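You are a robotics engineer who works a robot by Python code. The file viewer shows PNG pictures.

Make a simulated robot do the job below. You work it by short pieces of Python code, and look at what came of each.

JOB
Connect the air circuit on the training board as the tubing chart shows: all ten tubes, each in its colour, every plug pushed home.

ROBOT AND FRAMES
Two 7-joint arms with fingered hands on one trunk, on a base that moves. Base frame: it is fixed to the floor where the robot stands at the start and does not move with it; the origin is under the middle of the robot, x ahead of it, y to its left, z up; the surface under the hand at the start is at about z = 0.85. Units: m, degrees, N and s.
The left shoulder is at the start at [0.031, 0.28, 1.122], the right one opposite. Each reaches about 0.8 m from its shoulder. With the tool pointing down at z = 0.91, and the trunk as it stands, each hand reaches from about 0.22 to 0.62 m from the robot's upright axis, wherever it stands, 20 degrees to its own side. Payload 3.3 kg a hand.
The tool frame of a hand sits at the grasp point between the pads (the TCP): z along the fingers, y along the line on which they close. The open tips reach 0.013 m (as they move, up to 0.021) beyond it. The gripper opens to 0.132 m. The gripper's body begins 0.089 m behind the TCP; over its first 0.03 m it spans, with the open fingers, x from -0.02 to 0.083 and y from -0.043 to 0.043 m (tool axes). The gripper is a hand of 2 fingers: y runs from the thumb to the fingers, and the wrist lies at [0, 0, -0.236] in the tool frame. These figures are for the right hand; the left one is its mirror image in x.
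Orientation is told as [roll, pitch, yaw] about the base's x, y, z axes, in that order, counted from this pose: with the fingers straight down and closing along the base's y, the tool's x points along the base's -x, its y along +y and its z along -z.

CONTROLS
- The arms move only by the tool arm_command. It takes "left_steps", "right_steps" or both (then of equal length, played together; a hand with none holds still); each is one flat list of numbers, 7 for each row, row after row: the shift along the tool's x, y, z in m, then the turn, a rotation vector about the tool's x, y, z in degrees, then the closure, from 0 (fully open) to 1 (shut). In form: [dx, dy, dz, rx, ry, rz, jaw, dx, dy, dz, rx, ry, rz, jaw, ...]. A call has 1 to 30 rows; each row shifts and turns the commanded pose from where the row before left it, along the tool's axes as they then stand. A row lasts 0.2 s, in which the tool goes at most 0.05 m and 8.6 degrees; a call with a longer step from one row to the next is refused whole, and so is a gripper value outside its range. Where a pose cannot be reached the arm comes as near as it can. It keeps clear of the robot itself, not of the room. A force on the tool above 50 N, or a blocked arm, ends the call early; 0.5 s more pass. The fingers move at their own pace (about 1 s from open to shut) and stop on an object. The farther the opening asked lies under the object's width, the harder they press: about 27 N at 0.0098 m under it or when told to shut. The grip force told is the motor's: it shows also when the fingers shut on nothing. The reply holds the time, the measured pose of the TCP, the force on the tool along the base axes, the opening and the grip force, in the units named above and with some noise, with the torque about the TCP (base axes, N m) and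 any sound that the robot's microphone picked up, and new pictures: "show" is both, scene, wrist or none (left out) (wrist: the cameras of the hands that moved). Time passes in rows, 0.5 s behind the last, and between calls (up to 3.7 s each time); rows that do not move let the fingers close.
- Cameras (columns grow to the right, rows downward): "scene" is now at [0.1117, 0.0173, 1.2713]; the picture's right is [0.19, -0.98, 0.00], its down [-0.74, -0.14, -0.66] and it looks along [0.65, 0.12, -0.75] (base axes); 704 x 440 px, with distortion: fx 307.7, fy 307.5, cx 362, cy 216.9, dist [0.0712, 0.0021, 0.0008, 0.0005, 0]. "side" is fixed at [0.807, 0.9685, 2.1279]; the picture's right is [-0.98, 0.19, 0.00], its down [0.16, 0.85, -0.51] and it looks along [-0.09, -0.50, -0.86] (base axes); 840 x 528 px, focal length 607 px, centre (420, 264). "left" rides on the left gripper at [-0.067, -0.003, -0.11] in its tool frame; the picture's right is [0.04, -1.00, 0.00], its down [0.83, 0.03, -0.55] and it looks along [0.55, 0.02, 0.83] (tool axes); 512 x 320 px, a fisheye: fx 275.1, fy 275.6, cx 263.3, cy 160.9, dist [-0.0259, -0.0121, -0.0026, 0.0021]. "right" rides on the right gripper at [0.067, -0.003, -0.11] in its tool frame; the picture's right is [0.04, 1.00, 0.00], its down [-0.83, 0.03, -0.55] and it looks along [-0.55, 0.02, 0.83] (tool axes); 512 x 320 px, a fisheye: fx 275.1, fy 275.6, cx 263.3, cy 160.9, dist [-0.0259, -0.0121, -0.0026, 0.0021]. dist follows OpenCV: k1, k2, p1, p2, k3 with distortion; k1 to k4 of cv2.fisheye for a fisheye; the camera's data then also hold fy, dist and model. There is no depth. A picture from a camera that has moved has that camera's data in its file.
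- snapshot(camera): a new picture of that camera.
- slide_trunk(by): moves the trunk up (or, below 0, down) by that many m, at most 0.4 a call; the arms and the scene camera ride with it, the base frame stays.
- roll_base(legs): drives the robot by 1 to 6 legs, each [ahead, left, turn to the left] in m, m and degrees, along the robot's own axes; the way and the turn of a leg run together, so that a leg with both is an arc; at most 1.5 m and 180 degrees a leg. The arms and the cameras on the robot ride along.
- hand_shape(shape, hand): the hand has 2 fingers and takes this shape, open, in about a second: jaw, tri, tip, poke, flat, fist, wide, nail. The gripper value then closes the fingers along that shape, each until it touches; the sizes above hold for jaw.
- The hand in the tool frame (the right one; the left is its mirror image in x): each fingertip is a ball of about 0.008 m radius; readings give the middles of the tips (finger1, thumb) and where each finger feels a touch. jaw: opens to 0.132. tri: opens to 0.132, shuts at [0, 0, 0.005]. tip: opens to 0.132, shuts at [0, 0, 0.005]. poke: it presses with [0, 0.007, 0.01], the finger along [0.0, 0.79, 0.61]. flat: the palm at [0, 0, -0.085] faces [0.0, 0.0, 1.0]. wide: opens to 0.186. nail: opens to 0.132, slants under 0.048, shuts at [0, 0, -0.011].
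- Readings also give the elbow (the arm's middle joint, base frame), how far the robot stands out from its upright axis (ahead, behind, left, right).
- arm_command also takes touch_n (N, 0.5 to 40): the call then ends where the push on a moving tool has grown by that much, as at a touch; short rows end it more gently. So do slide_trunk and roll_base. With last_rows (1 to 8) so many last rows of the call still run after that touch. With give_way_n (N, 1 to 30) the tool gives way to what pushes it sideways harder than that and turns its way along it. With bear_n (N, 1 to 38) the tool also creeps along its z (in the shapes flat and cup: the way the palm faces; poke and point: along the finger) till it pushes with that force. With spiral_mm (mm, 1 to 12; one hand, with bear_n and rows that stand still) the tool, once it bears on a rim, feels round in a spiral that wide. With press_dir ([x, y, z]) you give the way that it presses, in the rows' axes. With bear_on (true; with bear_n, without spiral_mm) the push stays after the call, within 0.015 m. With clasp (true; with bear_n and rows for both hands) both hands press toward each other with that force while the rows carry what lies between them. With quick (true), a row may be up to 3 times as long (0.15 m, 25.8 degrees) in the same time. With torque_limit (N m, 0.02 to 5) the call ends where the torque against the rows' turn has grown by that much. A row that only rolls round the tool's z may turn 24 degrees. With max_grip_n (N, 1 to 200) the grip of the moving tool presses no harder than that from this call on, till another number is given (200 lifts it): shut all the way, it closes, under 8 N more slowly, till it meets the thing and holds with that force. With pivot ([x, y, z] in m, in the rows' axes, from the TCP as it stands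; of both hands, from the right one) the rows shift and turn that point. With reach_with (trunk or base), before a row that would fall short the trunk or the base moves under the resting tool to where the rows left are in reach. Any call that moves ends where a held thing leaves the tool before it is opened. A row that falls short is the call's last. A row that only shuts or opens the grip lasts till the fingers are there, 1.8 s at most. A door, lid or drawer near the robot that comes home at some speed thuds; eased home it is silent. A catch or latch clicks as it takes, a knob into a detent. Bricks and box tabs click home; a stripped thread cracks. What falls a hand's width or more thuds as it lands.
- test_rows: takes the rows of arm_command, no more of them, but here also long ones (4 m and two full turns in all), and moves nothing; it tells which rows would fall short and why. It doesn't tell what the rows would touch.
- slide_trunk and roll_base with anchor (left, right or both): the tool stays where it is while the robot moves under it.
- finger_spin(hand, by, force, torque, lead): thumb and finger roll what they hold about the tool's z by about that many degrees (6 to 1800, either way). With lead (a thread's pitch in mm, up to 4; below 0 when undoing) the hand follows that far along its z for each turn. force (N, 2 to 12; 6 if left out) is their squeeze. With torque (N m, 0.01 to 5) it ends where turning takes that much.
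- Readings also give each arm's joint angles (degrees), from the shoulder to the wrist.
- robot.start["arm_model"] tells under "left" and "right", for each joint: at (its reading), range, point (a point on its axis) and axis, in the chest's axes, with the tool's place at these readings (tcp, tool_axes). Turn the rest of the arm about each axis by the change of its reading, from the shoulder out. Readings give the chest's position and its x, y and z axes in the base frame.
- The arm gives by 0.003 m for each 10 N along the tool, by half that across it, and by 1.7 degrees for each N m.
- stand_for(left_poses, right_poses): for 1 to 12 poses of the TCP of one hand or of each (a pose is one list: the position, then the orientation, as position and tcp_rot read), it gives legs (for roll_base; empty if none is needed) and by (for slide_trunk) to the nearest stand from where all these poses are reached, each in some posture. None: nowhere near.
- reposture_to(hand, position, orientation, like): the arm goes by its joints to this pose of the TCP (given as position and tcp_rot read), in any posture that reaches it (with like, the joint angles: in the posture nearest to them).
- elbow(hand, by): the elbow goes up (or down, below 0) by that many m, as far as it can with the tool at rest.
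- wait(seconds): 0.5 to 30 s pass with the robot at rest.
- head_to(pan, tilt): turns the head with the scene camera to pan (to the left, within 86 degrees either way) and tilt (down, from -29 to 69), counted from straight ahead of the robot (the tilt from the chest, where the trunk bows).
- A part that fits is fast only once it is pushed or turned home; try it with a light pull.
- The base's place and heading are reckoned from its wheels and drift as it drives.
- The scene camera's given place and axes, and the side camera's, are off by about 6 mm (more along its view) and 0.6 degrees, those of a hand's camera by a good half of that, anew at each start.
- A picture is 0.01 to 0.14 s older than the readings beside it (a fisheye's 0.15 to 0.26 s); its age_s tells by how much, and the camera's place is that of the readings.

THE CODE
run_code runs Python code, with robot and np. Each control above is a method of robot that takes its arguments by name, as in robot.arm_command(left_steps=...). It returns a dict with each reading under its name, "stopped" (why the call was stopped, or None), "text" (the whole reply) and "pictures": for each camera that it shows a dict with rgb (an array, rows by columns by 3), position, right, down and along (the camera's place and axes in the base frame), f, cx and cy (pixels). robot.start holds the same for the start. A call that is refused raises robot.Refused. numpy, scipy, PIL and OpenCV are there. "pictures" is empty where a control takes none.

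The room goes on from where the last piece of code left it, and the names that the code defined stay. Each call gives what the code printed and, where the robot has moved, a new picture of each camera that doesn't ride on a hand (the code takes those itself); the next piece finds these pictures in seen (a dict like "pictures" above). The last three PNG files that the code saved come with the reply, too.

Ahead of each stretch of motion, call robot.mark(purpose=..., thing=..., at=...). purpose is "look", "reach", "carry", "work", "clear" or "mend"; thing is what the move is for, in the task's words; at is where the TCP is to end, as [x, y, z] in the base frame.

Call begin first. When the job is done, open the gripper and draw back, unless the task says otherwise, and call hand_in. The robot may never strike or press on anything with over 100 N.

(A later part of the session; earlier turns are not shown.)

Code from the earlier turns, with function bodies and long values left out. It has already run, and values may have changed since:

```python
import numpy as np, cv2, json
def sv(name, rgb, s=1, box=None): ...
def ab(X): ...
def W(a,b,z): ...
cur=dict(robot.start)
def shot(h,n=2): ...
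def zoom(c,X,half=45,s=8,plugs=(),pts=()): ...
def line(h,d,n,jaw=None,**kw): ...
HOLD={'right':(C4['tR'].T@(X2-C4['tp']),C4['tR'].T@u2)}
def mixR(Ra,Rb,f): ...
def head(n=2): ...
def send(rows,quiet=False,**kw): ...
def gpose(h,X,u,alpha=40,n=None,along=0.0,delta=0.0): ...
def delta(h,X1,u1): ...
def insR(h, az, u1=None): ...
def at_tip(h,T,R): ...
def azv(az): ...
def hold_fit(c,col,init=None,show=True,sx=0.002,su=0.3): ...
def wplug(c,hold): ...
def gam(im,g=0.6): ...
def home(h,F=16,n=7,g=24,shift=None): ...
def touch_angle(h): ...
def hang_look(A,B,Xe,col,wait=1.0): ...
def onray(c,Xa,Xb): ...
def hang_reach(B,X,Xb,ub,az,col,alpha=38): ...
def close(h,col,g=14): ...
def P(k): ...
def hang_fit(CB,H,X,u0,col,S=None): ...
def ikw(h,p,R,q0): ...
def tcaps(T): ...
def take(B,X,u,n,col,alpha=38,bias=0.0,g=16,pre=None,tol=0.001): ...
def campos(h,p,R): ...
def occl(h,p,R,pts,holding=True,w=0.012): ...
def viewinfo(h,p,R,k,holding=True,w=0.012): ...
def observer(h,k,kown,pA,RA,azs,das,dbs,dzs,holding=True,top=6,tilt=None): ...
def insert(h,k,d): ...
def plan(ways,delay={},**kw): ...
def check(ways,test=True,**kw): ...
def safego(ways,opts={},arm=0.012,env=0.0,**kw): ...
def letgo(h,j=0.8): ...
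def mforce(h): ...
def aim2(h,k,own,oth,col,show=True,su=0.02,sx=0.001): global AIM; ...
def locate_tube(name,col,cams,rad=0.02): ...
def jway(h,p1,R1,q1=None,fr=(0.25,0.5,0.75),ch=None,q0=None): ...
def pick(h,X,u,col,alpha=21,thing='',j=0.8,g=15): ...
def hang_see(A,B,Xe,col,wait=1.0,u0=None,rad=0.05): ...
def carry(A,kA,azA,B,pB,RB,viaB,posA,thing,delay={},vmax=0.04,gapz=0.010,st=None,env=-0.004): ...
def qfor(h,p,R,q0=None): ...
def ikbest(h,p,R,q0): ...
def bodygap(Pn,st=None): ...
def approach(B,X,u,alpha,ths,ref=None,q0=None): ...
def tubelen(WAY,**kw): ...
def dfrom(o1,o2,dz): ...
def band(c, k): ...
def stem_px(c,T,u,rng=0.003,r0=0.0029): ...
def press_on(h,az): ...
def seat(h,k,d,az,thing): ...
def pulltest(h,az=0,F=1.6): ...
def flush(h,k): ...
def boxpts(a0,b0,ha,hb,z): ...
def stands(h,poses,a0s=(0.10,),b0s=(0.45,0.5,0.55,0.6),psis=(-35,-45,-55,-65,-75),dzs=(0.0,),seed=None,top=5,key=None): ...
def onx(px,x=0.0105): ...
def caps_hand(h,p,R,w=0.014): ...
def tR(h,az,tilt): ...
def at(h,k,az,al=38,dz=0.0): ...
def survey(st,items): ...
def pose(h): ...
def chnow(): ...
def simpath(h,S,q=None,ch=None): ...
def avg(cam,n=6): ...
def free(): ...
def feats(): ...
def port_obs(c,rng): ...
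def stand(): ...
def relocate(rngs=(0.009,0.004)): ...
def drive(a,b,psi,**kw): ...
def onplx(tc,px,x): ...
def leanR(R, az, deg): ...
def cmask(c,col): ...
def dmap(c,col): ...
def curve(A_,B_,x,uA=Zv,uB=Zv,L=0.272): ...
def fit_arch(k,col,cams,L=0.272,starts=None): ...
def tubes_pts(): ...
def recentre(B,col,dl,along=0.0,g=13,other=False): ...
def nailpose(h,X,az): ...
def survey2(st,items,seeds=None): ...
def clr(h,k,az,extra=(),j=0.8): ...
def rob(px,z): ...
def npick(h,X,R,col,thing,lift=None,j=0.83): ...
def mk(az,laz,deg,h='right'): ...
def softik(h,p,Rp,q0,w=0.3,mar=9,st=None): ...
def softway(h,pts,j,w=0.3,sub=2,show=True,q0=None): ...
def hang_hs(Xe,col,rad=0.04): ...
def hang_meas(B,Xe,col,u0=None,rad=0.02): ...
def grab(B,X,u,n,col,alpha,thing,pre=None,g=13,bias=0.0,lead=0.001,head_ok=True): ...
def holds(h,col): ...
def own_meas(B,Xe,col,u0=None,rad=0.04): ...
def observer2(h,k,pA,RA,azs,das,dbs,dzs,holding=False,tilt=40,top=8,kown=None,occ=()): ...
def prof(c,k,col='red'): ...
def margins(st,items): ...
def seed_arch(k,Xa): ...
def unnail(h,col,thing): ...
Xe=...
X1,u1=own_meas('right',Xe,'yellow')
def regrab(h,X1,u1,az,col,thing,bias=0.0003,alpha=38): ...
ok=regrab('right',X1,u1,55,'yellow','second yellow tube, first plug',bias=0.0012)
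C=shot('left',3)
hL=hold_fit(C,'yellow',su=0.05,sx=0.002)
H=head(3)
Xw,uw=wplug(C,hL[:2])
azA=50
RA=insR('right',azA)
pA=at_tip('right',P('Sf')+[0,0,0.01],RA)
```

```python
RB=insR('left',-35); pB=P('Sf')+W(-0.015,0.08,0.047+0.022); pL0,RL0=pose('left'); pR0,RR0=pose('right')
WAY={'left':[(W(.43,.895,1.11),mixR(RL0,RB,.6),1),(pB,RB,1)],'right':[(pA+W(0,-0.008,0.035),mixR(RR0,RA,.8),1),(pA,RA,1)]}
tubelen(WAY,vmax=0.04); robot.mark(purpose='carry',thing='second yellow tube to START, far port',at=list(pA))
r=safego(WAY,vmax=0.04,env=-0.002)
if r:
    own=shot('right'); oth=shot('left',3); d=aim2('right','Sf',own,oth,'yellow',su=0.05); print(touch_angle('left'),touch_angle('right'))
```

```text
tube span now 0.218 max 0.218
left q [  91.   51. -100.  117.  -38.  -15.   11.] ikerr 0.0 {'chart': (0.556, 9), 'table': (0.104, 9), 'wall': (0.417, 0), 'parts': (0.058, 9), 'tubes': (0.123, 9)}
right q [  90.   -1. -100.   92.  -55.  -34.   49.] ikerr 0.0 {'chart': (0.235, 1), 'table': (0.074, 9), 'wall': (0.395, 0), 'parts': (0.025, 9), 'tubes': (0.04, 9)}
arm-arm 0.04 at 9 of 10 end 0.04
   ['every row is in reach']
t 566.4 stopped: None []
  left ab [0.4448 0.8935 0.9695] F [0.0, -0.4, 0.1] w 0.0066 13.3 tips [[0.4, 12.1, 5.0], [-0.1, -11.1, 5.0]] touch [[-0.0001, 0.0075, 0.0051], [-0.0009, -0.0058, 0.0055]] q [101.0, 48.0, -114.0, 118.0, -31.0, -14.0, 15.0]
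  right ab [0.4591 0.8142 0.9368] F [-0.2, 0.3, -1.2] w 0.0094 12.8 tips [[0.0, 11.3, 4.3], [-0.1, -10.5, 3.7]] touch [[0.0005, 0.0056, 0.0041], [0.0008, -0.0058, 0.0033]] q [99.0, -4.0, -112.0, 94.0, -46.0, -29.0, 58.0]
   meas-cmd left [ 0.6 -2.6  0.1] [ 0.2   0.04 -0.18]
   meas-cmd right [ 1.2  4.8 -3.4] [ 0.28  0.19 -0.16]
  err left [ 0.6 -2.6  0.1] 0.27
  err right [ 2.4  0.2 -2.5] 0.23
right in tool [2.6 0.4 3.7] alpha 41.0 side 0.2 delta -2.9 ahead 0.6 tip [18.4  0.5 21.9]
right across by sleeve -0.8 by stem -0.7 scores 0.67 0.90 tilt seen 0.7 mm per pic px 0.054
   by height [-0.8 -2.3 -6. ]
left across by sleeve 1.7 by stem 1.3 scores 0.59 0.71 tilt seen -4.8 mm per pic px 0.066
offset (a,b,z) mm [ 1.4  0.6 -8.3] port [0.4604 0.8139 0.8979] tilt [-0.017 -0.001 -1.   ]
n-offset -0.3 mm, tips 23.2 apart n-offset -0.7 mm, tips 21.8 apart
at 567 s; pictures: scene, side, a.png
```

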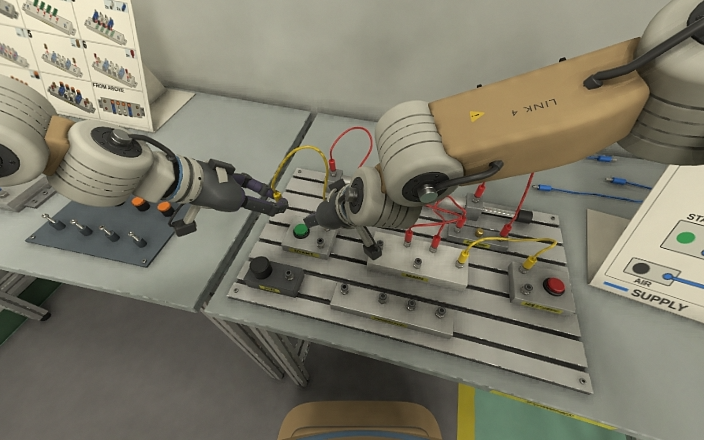

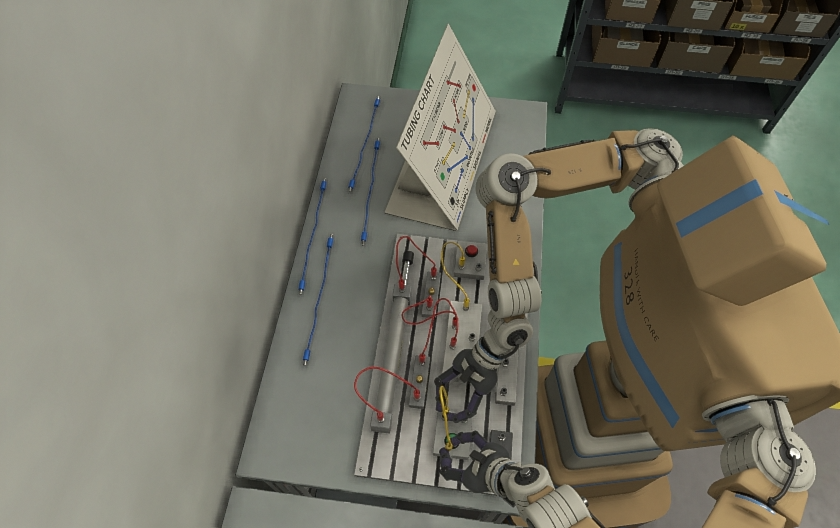

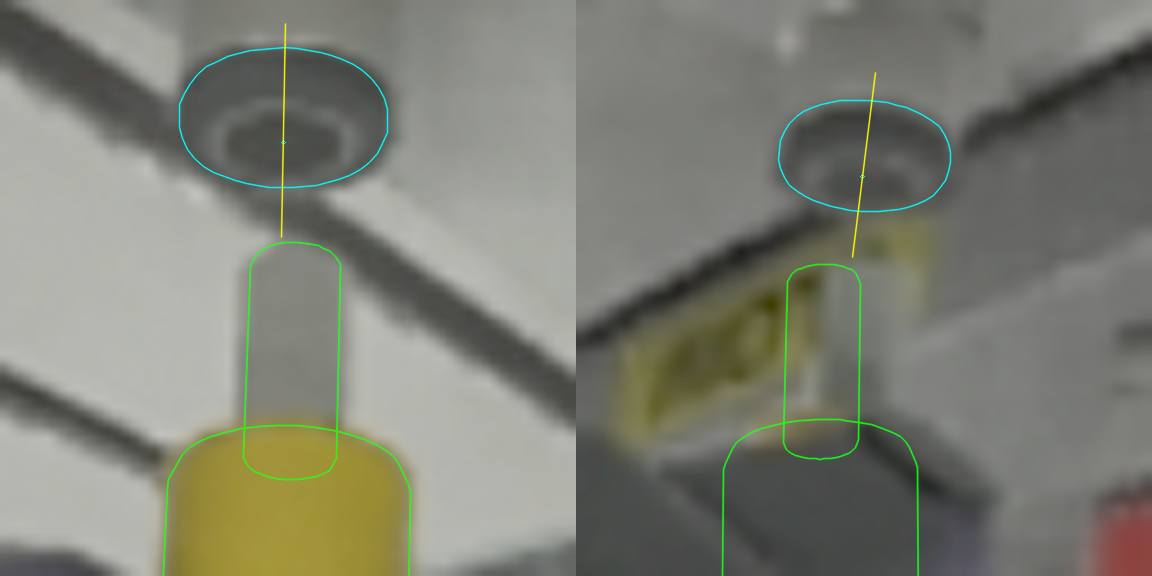

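```python
d=dfrom(-0.7,-1.0,-6.5); print(ab(d)); robot.mark(purpose='work',thing='second yellow tube into START, far port',at=list(pose('right')[0]+d+[0,0,-0.013]))
r=line('right',d+[0,0,0.0022],2)
own=shot('right',3); oth=shot('left',4); d=aim2('right','Sf',own,oth,'yellow',su=0.03); sv('b.png',gam(zoom(oth,P('Sf')+[0,0,0.004],20,16),0.5))
```

```text
[-0.0002 -0.0014 -0.0065]
t 567.5 stopped: None []
  right ab [0.4604 0.8131 0.9328] F [1.0, 0.3, -0.5] w 0.0092 6.2 tips [[0.5, 10.4, 4.2], [-0.2, -11.3, 3.9]] touch [[0.001, 0.0051, 0.0036], [0.002, -0.0064, 0.0031]] q [98.0, -4.0, -113.0, 95.0, -46.0, -30.0, 58.0]
   meas-cmd right [ 0.2  4.2 -2.3] [ 0.12  0.17 -0.28]
right in tool [2.8 0.3 3.9] alpha 40.0 side 0.3 delta -3.0 ahead 0.8 tip [18.3  0.4 22.4]
right across by sleeve 0.1 by stem -0.1 scores 0.72 0.91 tilt seen 0.6 mm per pic px 0.054
   by height [ 0.4  0.7 -2.5]
left across by sleeve 1.9 by stem 1.6 scores 0.77 0.75 tilt seen -2.6 mm per pic px 0.067
offset (a,b,z) mm [ 1.1  1.3 -3. ] port [0.4593 0.8125 0.8997] tilt [-0.005  0.009 -1.   ]
at 568 s; pictures: scene, side, a.png, b.png
```

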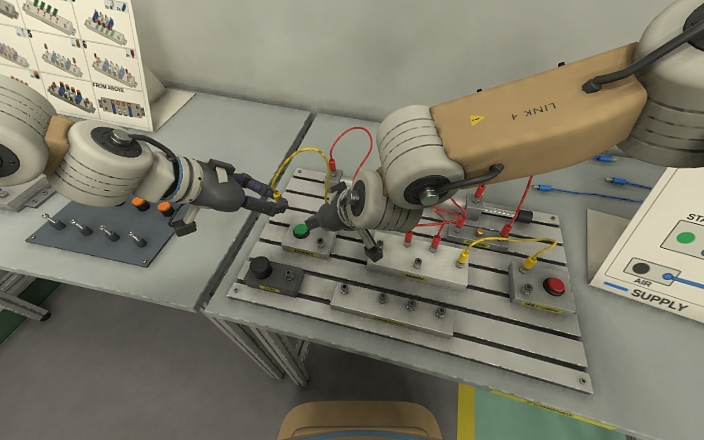

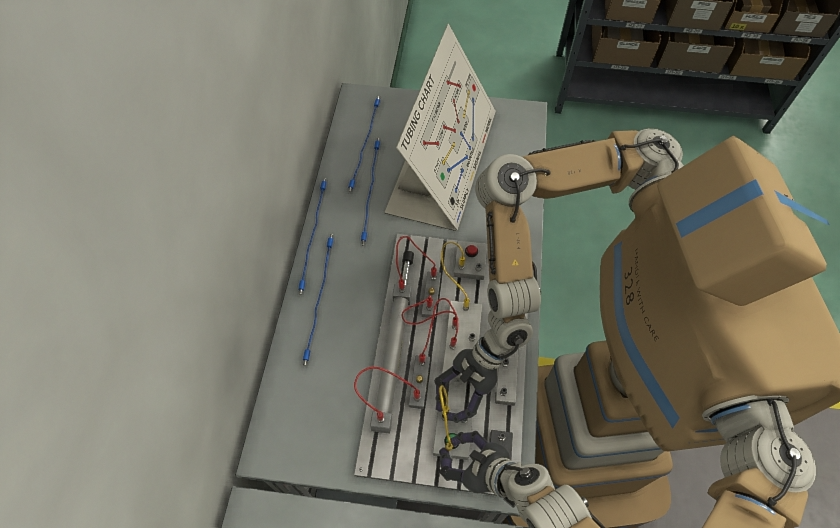

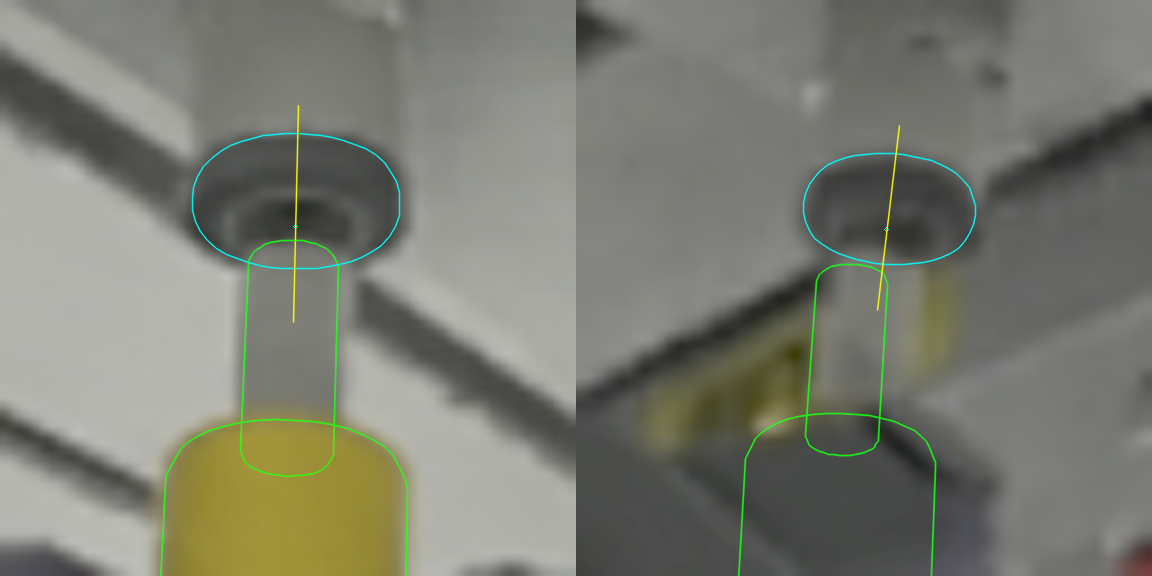

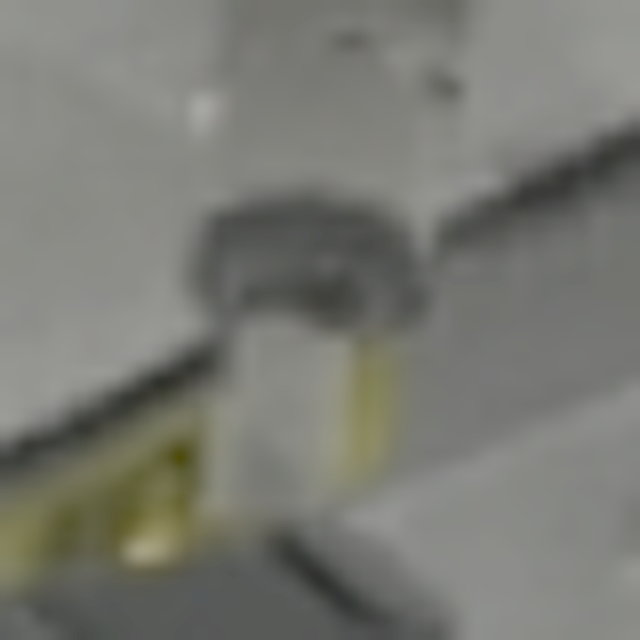

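```python
dep=insert('right','Sf',dfrom(0.0,0.7,-2.3))
t1,own=holds('right','yellow'); oth=shot('left'); sv('a.png',np.hstack([t1,gam(zoom(oth,P('Sf')+[0,0,0.01],30,8))]))
```

```text
t 570.0 stopped: stopped in row 9 (right hand): the force on the tool changed by as much as was asked; the commanded pose now lies on the row's line, as far along as the tool got []
  right ab [0.4605 0.8134 0.9232] F [-0.2, -0.1, 0.7] w 0.0079 12.9 tips [[0.5, 10.4, 4.2], [0.1, -10.7, 4.3]] touch [[0.0006, 0.0061, 0.0039], [0.0016, -0.0054, 0.0035]] q [97.0, -4.0, -113.0, 94.0, -45.0, -30.0, 57.0]
depth 7.0
right in tool [3.5 0.5 2.9] alpha 39.6 side 0.7 delta -4.2 ahead 0.5 tip [18.9  0.8 21.5]
n-offset -1.0 mm, tips 21.1 apart 12.9
at 570 s; pictures: scene, side, a.png
```

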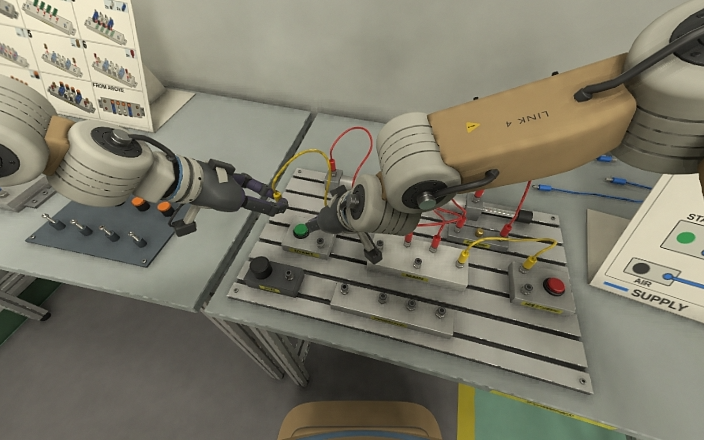

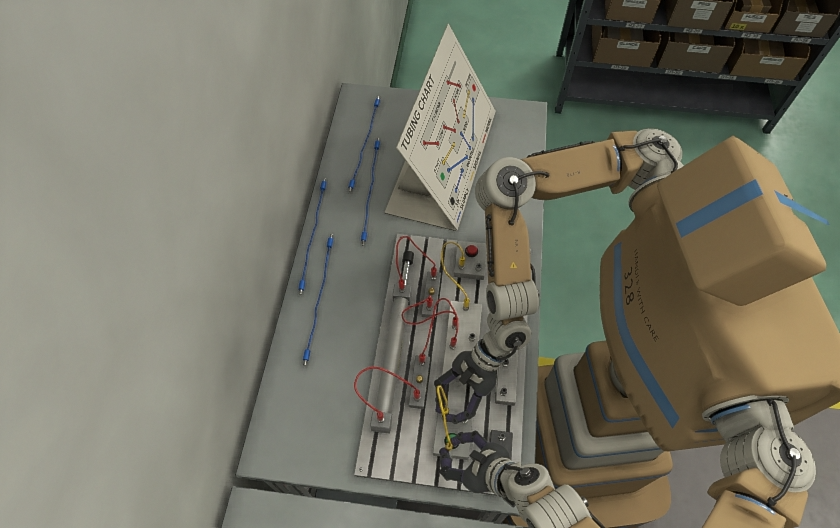

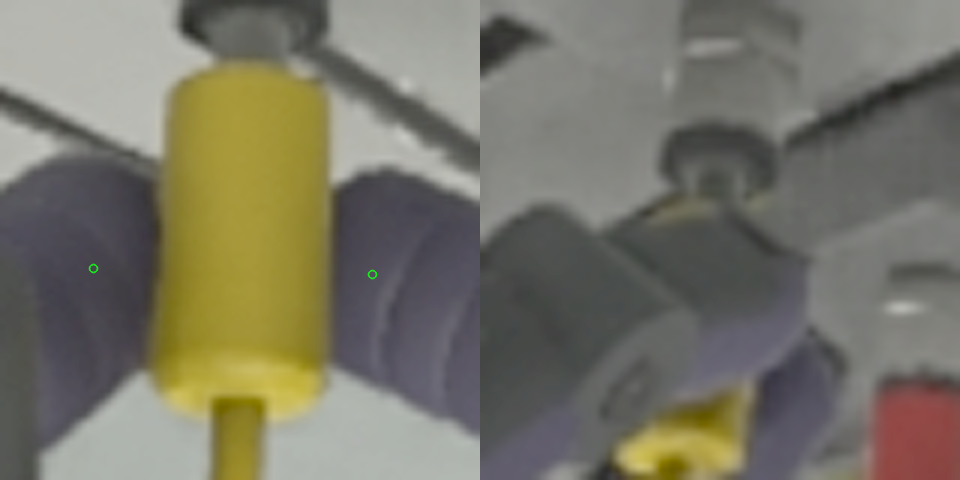

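```python
def finish(h,k,col,az,dl=None,along=0.0):
    if dl: sv('a.png',gam(recentre(h,col,dl,along=along,g=20)))
    if abs(delta(h,*HOLD[h])[0])>3.2: print('still off'); return False
    Fs=np.r_[cur[h+'_contact_force'][:2],0]; ok=home(h,17,8,26,-0.001*azv(az)+0.0003*Fs)
    if not ok: ok=press_on(h,az)
    print('snap',ok)
    if ok: ok=pulltest(h,az)
    return ok
ok=finish('right','Sf','yellow',azA,-0.0033)
t2,_=holds('left','yellow'); sv('b.png',np.hstack([flush('right','Sf'),t2[:400,:400]])); prof(shot('right',4),'Sf','yellow')
```

```text
t 572.9 stopped: None []
  right ab [0.4583 0.81   0.9243] F [0.4, 0.9, -0.1] w 0.0116 20.2 tips [[0.4, 11.6, 3.6], [0.1, -10.7, 4.3]] touch [[0.0009, 0.0061, 0.0038], [-0.001, -0.0047, 0.0026]] q [97.0, -4.0, -113.0, 95.0, -45.0, -31.0, 57.0]
   meas-cmd right [-1.1 -1.2  0.7] [ 0.12  0.01 -0.01]
right in tool [1.1 1.  5.9] alpha 39.7 side 0.2 delta -0.4 ahead 1.2 tip [16.5  1.1 24.4]
n-offset -0.2 mm, tips 22.3 apart
t 574.7 stopped: None []
  right ab [0.4577 0.8115 0.9201] F [2.9, -0.5, 16.1] w 0.0118 26.2 tips [[0.4, 11.6, 3.6], [0.0, -10.2, 3.7]] touch [[-0.0001, 0.0081, 0.0043], [0.0002, -0.0053, 0.0026]] q [96.0, -4.0, -114.0, 94.0, -44.0, -32.0, 57.0]
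sank 4.1
t 576.1 stopped: None ['heard: snap']
  right ab [0.4593 0.8113 0.9155] F [0.6, -0.3, 17.0] w 0.0118 25.8 tips [[0.4, 11.6, 3.6], [0.0, -10.2, 3.7]] touch [[-0.0004, 0.0087, 0.0036], [0.0, -0.0051, 0.0038]] q [96.0, -4.0, -114.0, 94.0, -43.0, -32.0, 56.0]
sank 4.4
snap True
pull from 0.2 end [0.7, 2.8, 1.3] stopped stopped in row 5 ( rose 3.4
HOLDS
left in tool [ 0.5 -0.3  4.6] alpha 41.8 side -0.3 delta -0.0 ahead -0.8 tip [-15.5  -0.4  22.6]
n-offset -0.5 mm, tips 23.2 apart 13.5
right Sf band mm 2.4 el -25 dist 0.133
at 579 s; pictures: scene, side, a.png, b.png
```

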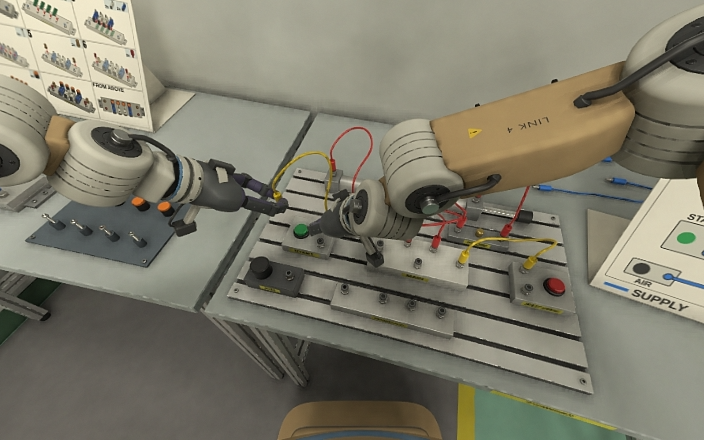

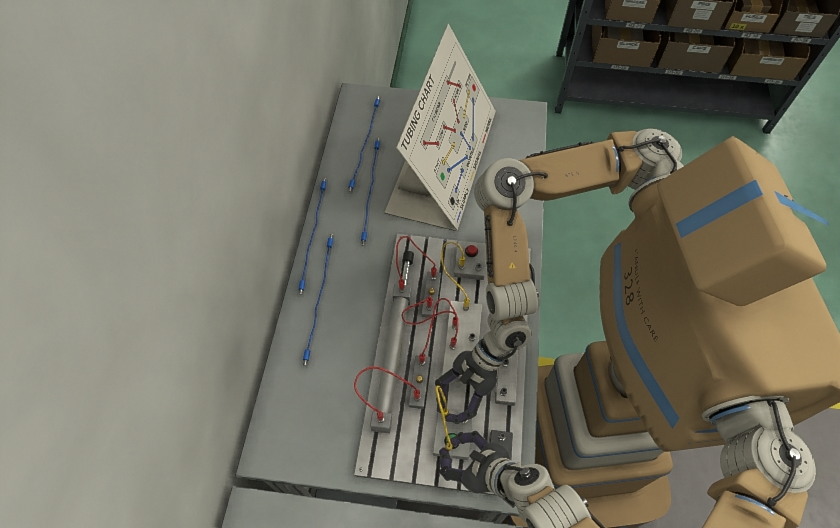

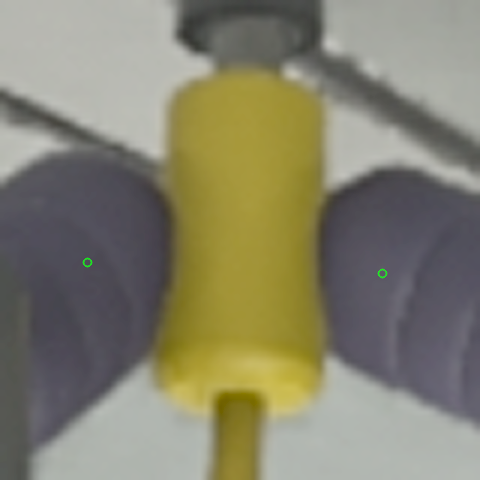

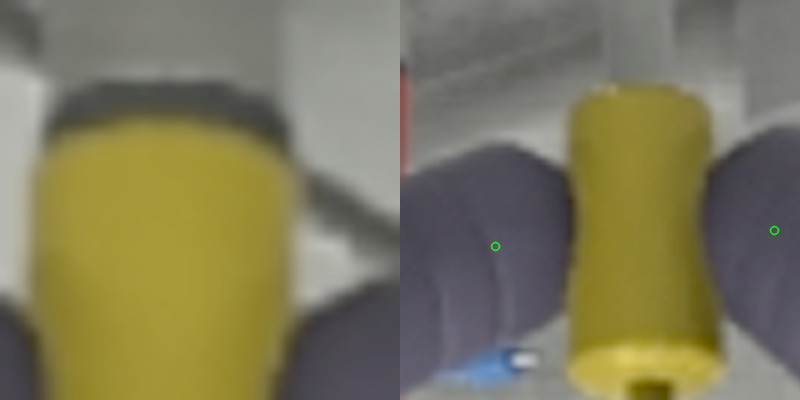

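```python
azA=-45; RA=insR('left',azA); pA=at_tip('left',P('VL')+[0,0,0.01],RA); ch=chnow(); print(ikbest('left',pA,RA,np.array(cur['left_joint angles'])))
OB=observer2('right','VL',pA,RA,[25,35],[-0.04,-0.03,-0.02,0],[-0.095,-0.085,-0.075],[0.03,0.04,0.05,0.06],top=8)
```

```text
(np.float64(17.143087021936623), np.float64(33.10389575514121), array([ 77.2599,  19.6309, -87.1411, 108.3152, -50.8961, -29.2354,  14.5297]))
0 (25, -0.02, -0.085, 0.04) [0.027, 0.024, 0.04] {'clear': 0.008, 'dist': 0.21, 'az': 47.0, 'el': -25.0, 'off': 22.0} sep 92 m 6
1 (25, 0, -0.085, 0.05) [0.034, 0.013, 0.038] {'clear': 0.019, 'dist': 0.202, 'az': 52.0, 'el': -29.0, 'off': 27.0} sep 97 m 9
2 (25, 0, -0.095, 0.05) [0.043, 0.015, 0.038] {'clear': 0.021, 'dist': 0.209, 'az': 54.0, 'el': -28.0, 'off': 28.0} sep 99 m 7
3 (25, -0.02, -0.085, 0.05) [0.029, 0.028, 0.04] {'clear': 0.012, 'dist': 0.214, 'az': 47.0, 'el': -27.0, 'off': 23.0} sep 92 m 6
4 (35, 0, -0.095, 0.05) [0.046, 0.013, 0.035] {'clear': 0.014, 'dist': 0.218, 'az': 60.0, 'el': -27.0, 'off': 25.0} sep 105 m 6
5 (25, 0, -0.085, 0.06) [0.039, 0.021, 0.038] {'clear': 0.024, 'dist': 0.208, 'az': 52.0, 'el': -31.0, 'off': 28.0} sep 97 m 8
6 (35, 0, -0.075, 0.06) [0.033, 0.017, 0.036] {'clear': 0.02, 'dist': 0.208, 'az': 56.0, 'el': -31.0, 'off': 24.0} sep 101 m 8
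7 (25, 0, -0.075, 0.06) [0.031, 0.019, 0.039] {'clear': 0.024, 'dist': 0.201, 'az': 50.0, 'el': -33.0, 'off': 27.0} sep 95 m 10
at 579 s; pictures: none, as the robot has not moved
```

```python
pB,RB=OB[3]
robot.mark(purpose='clear',thing='second yellow tube, START plug',at=list(pB)); letgo('right')
pR0,RR0=pose('right'); pL0,RL0=pose('left')
WAY={'right':[(pR0-0.025*azv(50)+[0,0,0.03],RR0,0.8),(W(.425,.70,1.0),mixR(RR0,RB,.6),0.8),(pB,RB,0.8)],'left':[(W(.405,.83,0.995),mixR(RL0,RA,.5),1),(pA+W(-0.018,0.035,0.035),RA,1),(pA,RA,1)]}
robot.mark(purpose='carry',thing='second yellow tube to the main valve, left pilot port',at=list(pA))
r=safego(WAY,vmax=0.035,delay={'left':3},env=0.0)
if r:
    own=shot('left'); oth=shot('right',3); d=aim2('left','VL',own,oth,'yellow',su=0.05); print(touch_angle('left')); sv('b.png',gam(zoom(oth,P('VL')+[0,0,0.008],20,16),0.5))
```

```text
left q [ 83.  19. -95. 109. -45. -27.  17.] ikerr 0.0 {'chart': (0.372, 11), 'table': (0.075, 11), 'wall': (0.422, 0), 'parts': (0.024, 11), 'tubes': (0.033, 11)}
right q [ 120.   -5. -122.  138.  -71.  -36.  131.] ikerr 0.0 {'chart': (0.251, 1), 'table': (0.062, 0), 'wall': (0.4, 0), 'parts': (0.016, 0), 'tubes': (0.028, 8)}
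arm-arm 0.03 at 11 of 12 end 0.03
   ['every row is in reach']
t 583.7 stopped: None []
  left ab [0.4386 0.7127 0.9397] F [0.5, -0.3, 0.4] w 0.007 13.6 tips [[0.4, 12.1, 5.0], [-0.1, -11.1, 5.0]] touch [[-0.0001, 0.0064, 0.0058], [0.0001, -0.0062, 0.0057]] q [96.0, 17.0, -111.0, 111.0, -33.0, -24.0, 25.0]
  right ab [0.4193 0.6233 0.9735] F [0.1, 1.0, -0.2] w 0.0259 0.1 tips [[0.6, 20.6, 5.2], [-0.5, -20.8, 5.6]] touch None q [120.0, -6.0, -121.0, 139.0, -73.0, -36.0, 133.0]
   meas-cmd right [-0.9  1.9 -2.9] [-0.21 -0.23  0.23]
   meas-cmd left [2.4 0.4 0.3] [ 0.27  0.   -0.28]
  err right [-0.8  1.7 -1.8] 0.42
  err left [2.4 2.7 0.9] 0.13
left in tool [ 0.6 -0.2  4.5] alpha 42.5 side -0.6 delta -0.1 ahead -0.9 tip [-15.7  -0.5  22.2]
left across by sleeve -3.8 by stem -3.7 scores 0.94 0.87 tilt seen 0.3 mm per pic px 0.059
   by height [ 0.3 -6.1 -9.5]
right across by sleeve -0.7 by stem -0.6 scores 0.89 0.70 tilt seen -0.5 mm per pic px 0.064
offset (a,b,z) mm [-2.1 -3.2 -7.3] port [0.4394 0.7057 0.9052] tilt [-0.005  0.014 -1.   ]
n-offset 0.4 mm, tips 23.2 apart
at 584 s; pictures: scene, side, a.png, b.png
```

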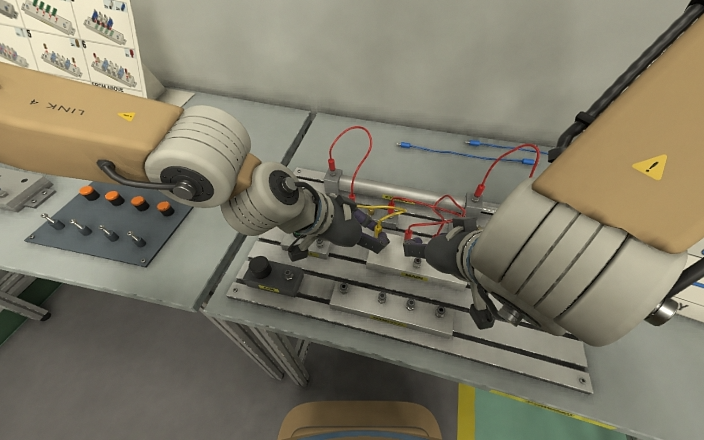

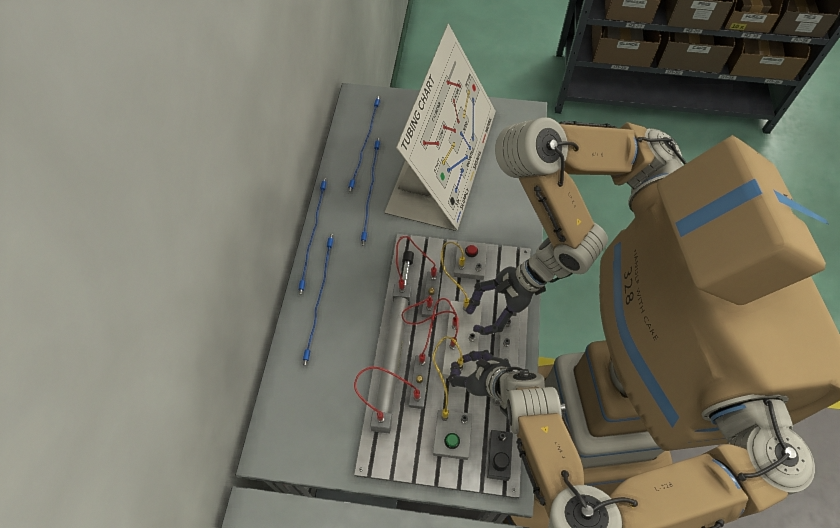

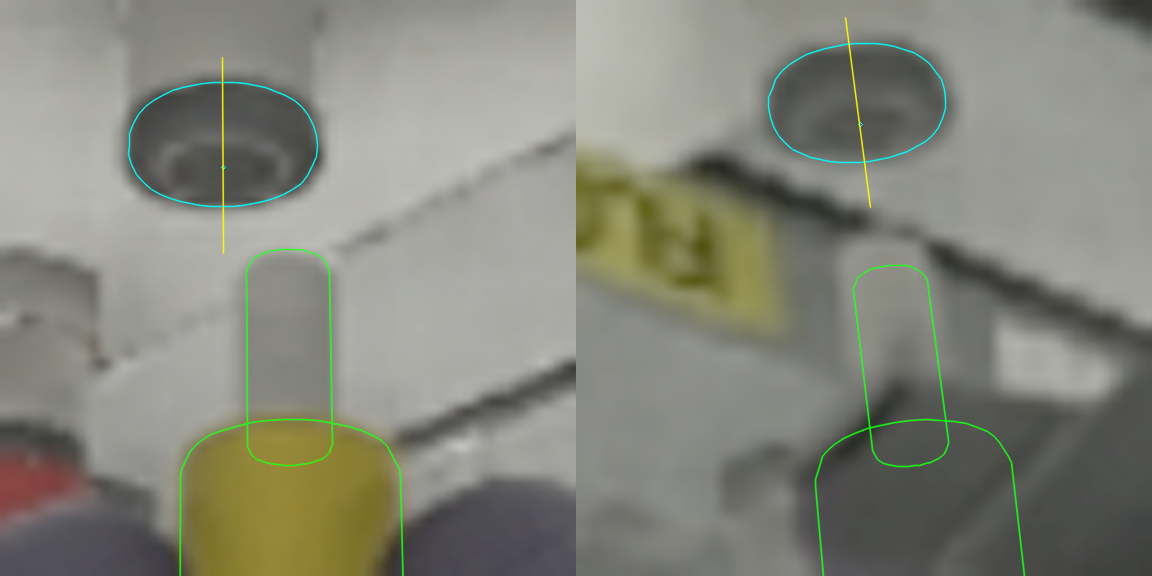

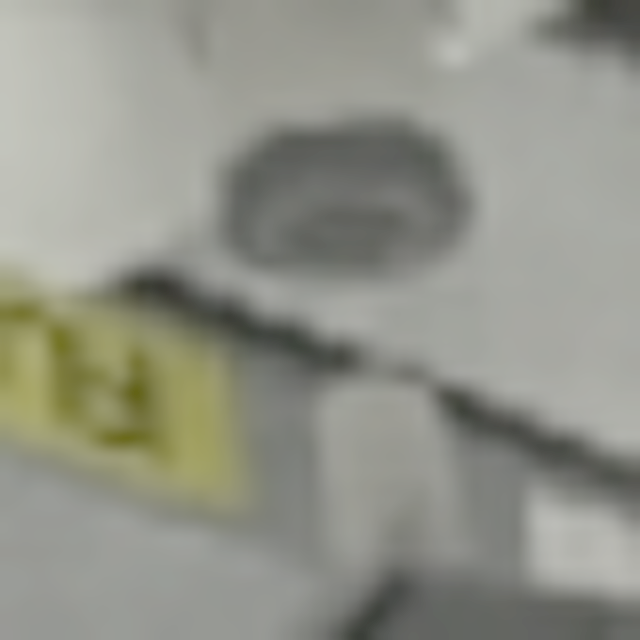

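```python
d=dfrom(-3.7,-0.4,-7.0); robot.mark(purpose='work',thing='second yellow tube into the left pilot port',at=list(pose('left')[0]+d+[0,0,-0.013]))
r=line('left',d+[0,0,0.0025],2)
own=shot('left',3); oth=shot('right',4); d=aim2('left','VL',own,oth,'yellow',su=0.03); sv('b.png',gam(zoom(oth,P('VL')+[0,0,0.004],20,16),0.5))
```

```text
t 584.4 stopped: None []
  left ab [0.4362 0.7088 0.9336] F [0.4, 0.9, -0.1] w 0.007 12.6 tips [[0.4, 12.1, 5.0], [-0.1, -11.1, 5.0]] touch [[0.0002, 0.007, 0.005], [0.0002, -0.0057, 0.004]] q [95.0, 16.0, -111.0, 111.0, -32.0, -25.0, 25.0]
   meas-cmd left [-0.5 -0.5 -1.3] [ 0.15 -0.02 -0.2 ]
left in tool [ 0.4 -0.2  4.3] alpha 41.8 side -0.3 delta -0.3 ahead -0.9 tip [-15.6  -0.3  22.3]
left across by sleeve -1.2 by stem -1.2 scores 0.93 0.86 tilt seen 0.0 mm per pic px 0.059
   by height [-0.9 -0.7 -3.4]
right across by sleeve -2.7 by stem -1.2 scores 0.92 0.82 tilt seen 0.4 mm per pic px 0.063
offset (a,b,z) mm [-0.  -1.8 -4.1] port [0.4365 0.703  0.9023] tilt [ 0.002 -0.001 -1.   ]
at 584 s; pictures: scene, side, a.png, b.png
```

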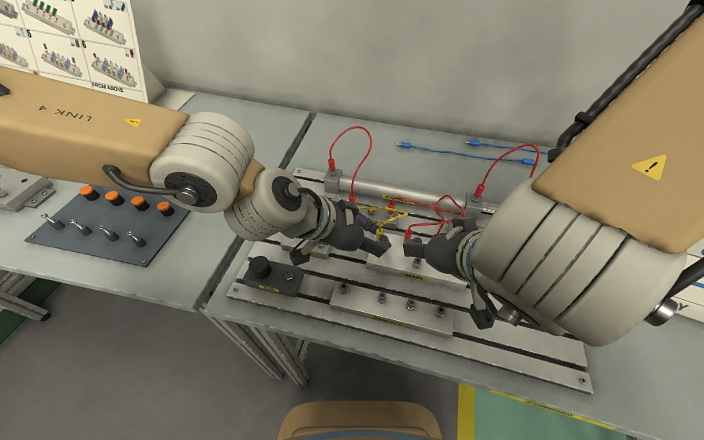

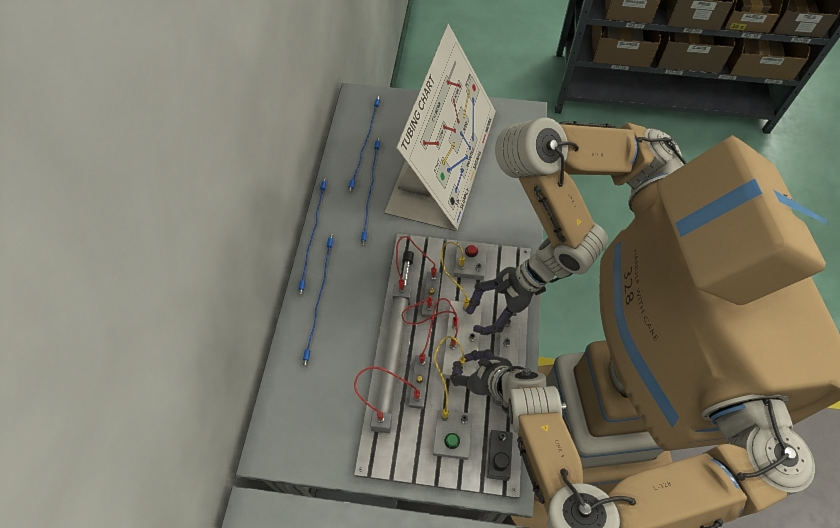

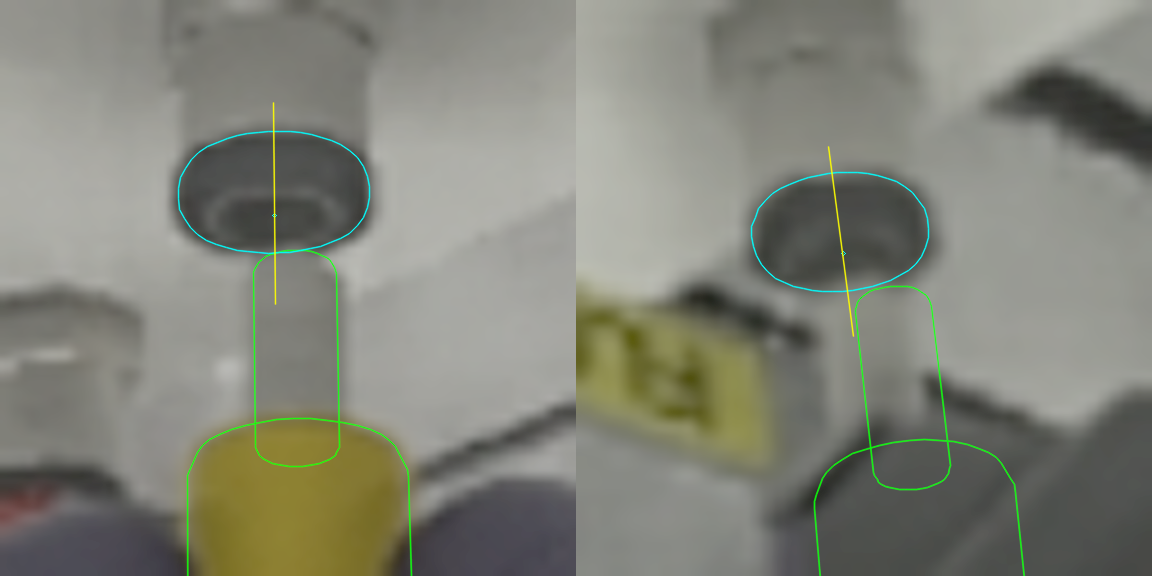

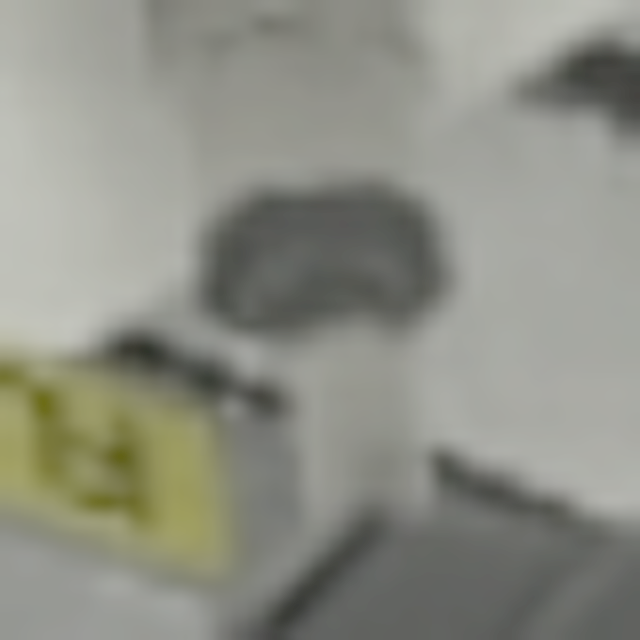

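```python
ok=seat('left','VL',dfrom(-1.15,-0.65,-3.4),azA,'second yellow tube into the left pilot port'); print(ok)
sv('b.png',np.hstack([flush('left','VL'),flush('right','VL')])); prof(shot('left',4),'VL','yellow')
```

```text
t 586.0 stopped: stopped in row 5 (left hand): the force on the tool changed by as much as was asked; the commanded pose now lies on the row's line, as far along as the tool got []
  left ab [0.4352 0.706  0.9328] F [-0.8, 0.3, 2.6] w 0.0079 12.6 tips [[0.4, 12.1, 5.0], [-0.1, -11.1, 5.0]] touch [[0.0002, 0.007, 0.0044], [-0.0004, -0.0057, 0.0053]] q [94.0, 16.0, -111.0, 110.0, -32.0, -25.0, 25.0]
depth -2.0
False
left VL band mm 4.2 el -29 dist 0.146
at 586 s; pictures: scene, side, b.png
```

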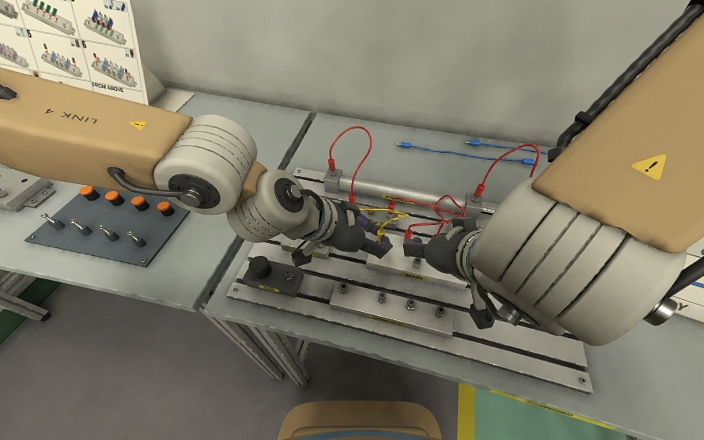

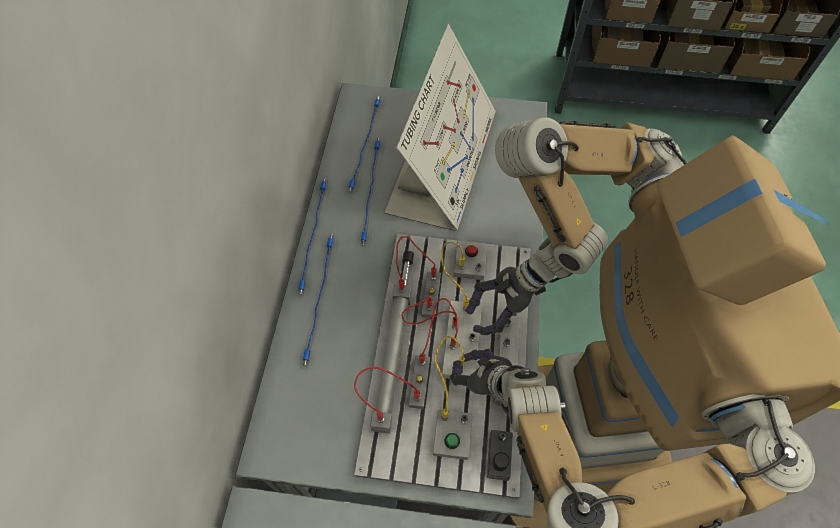

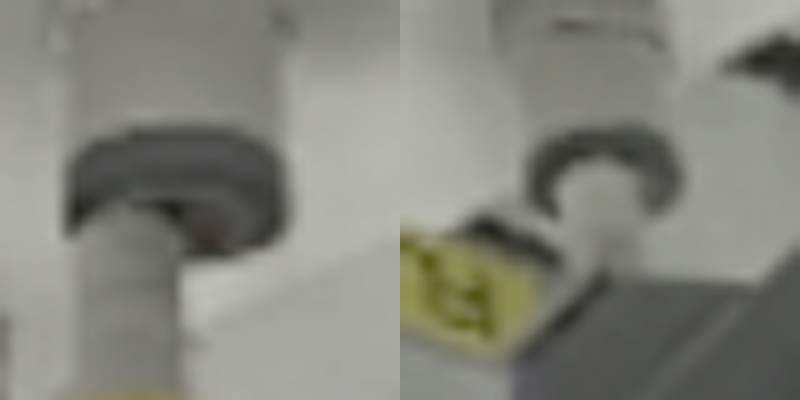

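```python
own=shot('left',3); oth=shot('right',4); d=aim2('left','VL',own,oth,'yellow',su=0.05,sx=0.002)
o1=AIM[1][0]*1000; print(o1)
robot.mark(purpose='mend',thing='second yellow tube into the left pilot port',at=list(pose('left')[0]+d+[0,0,-0.013]))
dd=dfrom(o1*0.9,0.0,0.0); p,R=pose('left'); up=np.array([0,0,0.003])
r=send({'left':np.array([list(R.T@up)+[0,0,0,1],list(R.T@dd)+[0,0,0,1],[0,0,0,0,0,0,1],[0,0,0,0,0,0,1]])})
own=shot('left',3); oth=shot('right',4); d=aim2('left','VL',own,oth,'yellow',su=0.03); sv('b.png',gam(zoom(oth,P('VL')+[0,0,0.004],20,16),0.5))
```

```text
left in tool [ 0.7 -0.1  4. ] alpha 43.9 side 0.6 delta -0.3 ahead -1.4 tip [-16.    0.2  21.4]
left across by sleeve 2.7 by stem 2.6 scores 0.82 0.87 tilt seen -0.9 mm per pic px 0.058
   by height [ 4.7 -1.1 -2.5]
right across by sleeve -3.7 by stem -2.2 scores 0.70 0.61 tilt seen 5.5 mm per pic px 0.063
offset (a,b,z) mm [ 4.3 -0.8 -2.2] port [0.4411 0.7018 0.9033] tilt [-0.035  0.013 -0.999]
2.630733236525854
t 586.8 stopped: None []
  left ab [0.4362 0.7098 0.9373] F [-0.4, -1.1, -0.5] w 0.0073 13.1 tips [[0.4, 12.1, 5.0], [-0.1, -11.1, 5.0]] touch [[0.0, 0.007, 0.0041], [-0.0002, -0.0055, 0.0051]] q [95.0, 16.0, -111.0, 111.0, -33.0, -25.0, 25.0]
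   meas-cmd left [-1.7  1.1  0.8] [ 0.13 -0.01  0.03]
left in tool [ 0.2 -0.1  3.7] alpha 41.0 side -0.2 delta -0.8 ahead -1.3 tip [-15.6  -0.2  21.9]
left across by sleeve 0.6 by stem 0.6 scores 0.94 0.85 tilt seen 0.1 mm per pic px 0.059
   by height [ 3.3 -2.6 -6.1]
right across by sleeve -2.9 by stem -1.4 scores 0.93 0.67 tilt seen 1.1 mm per pic px 0.063
offset (a,b,z) mm [ 1.9 -1.1 -5. ] port [0.4392 0.7041 0.9042] tilt [ 0.011 -0.011 -1.   ]
at 587 s; pictures: scene, side, a.png, b.png
```

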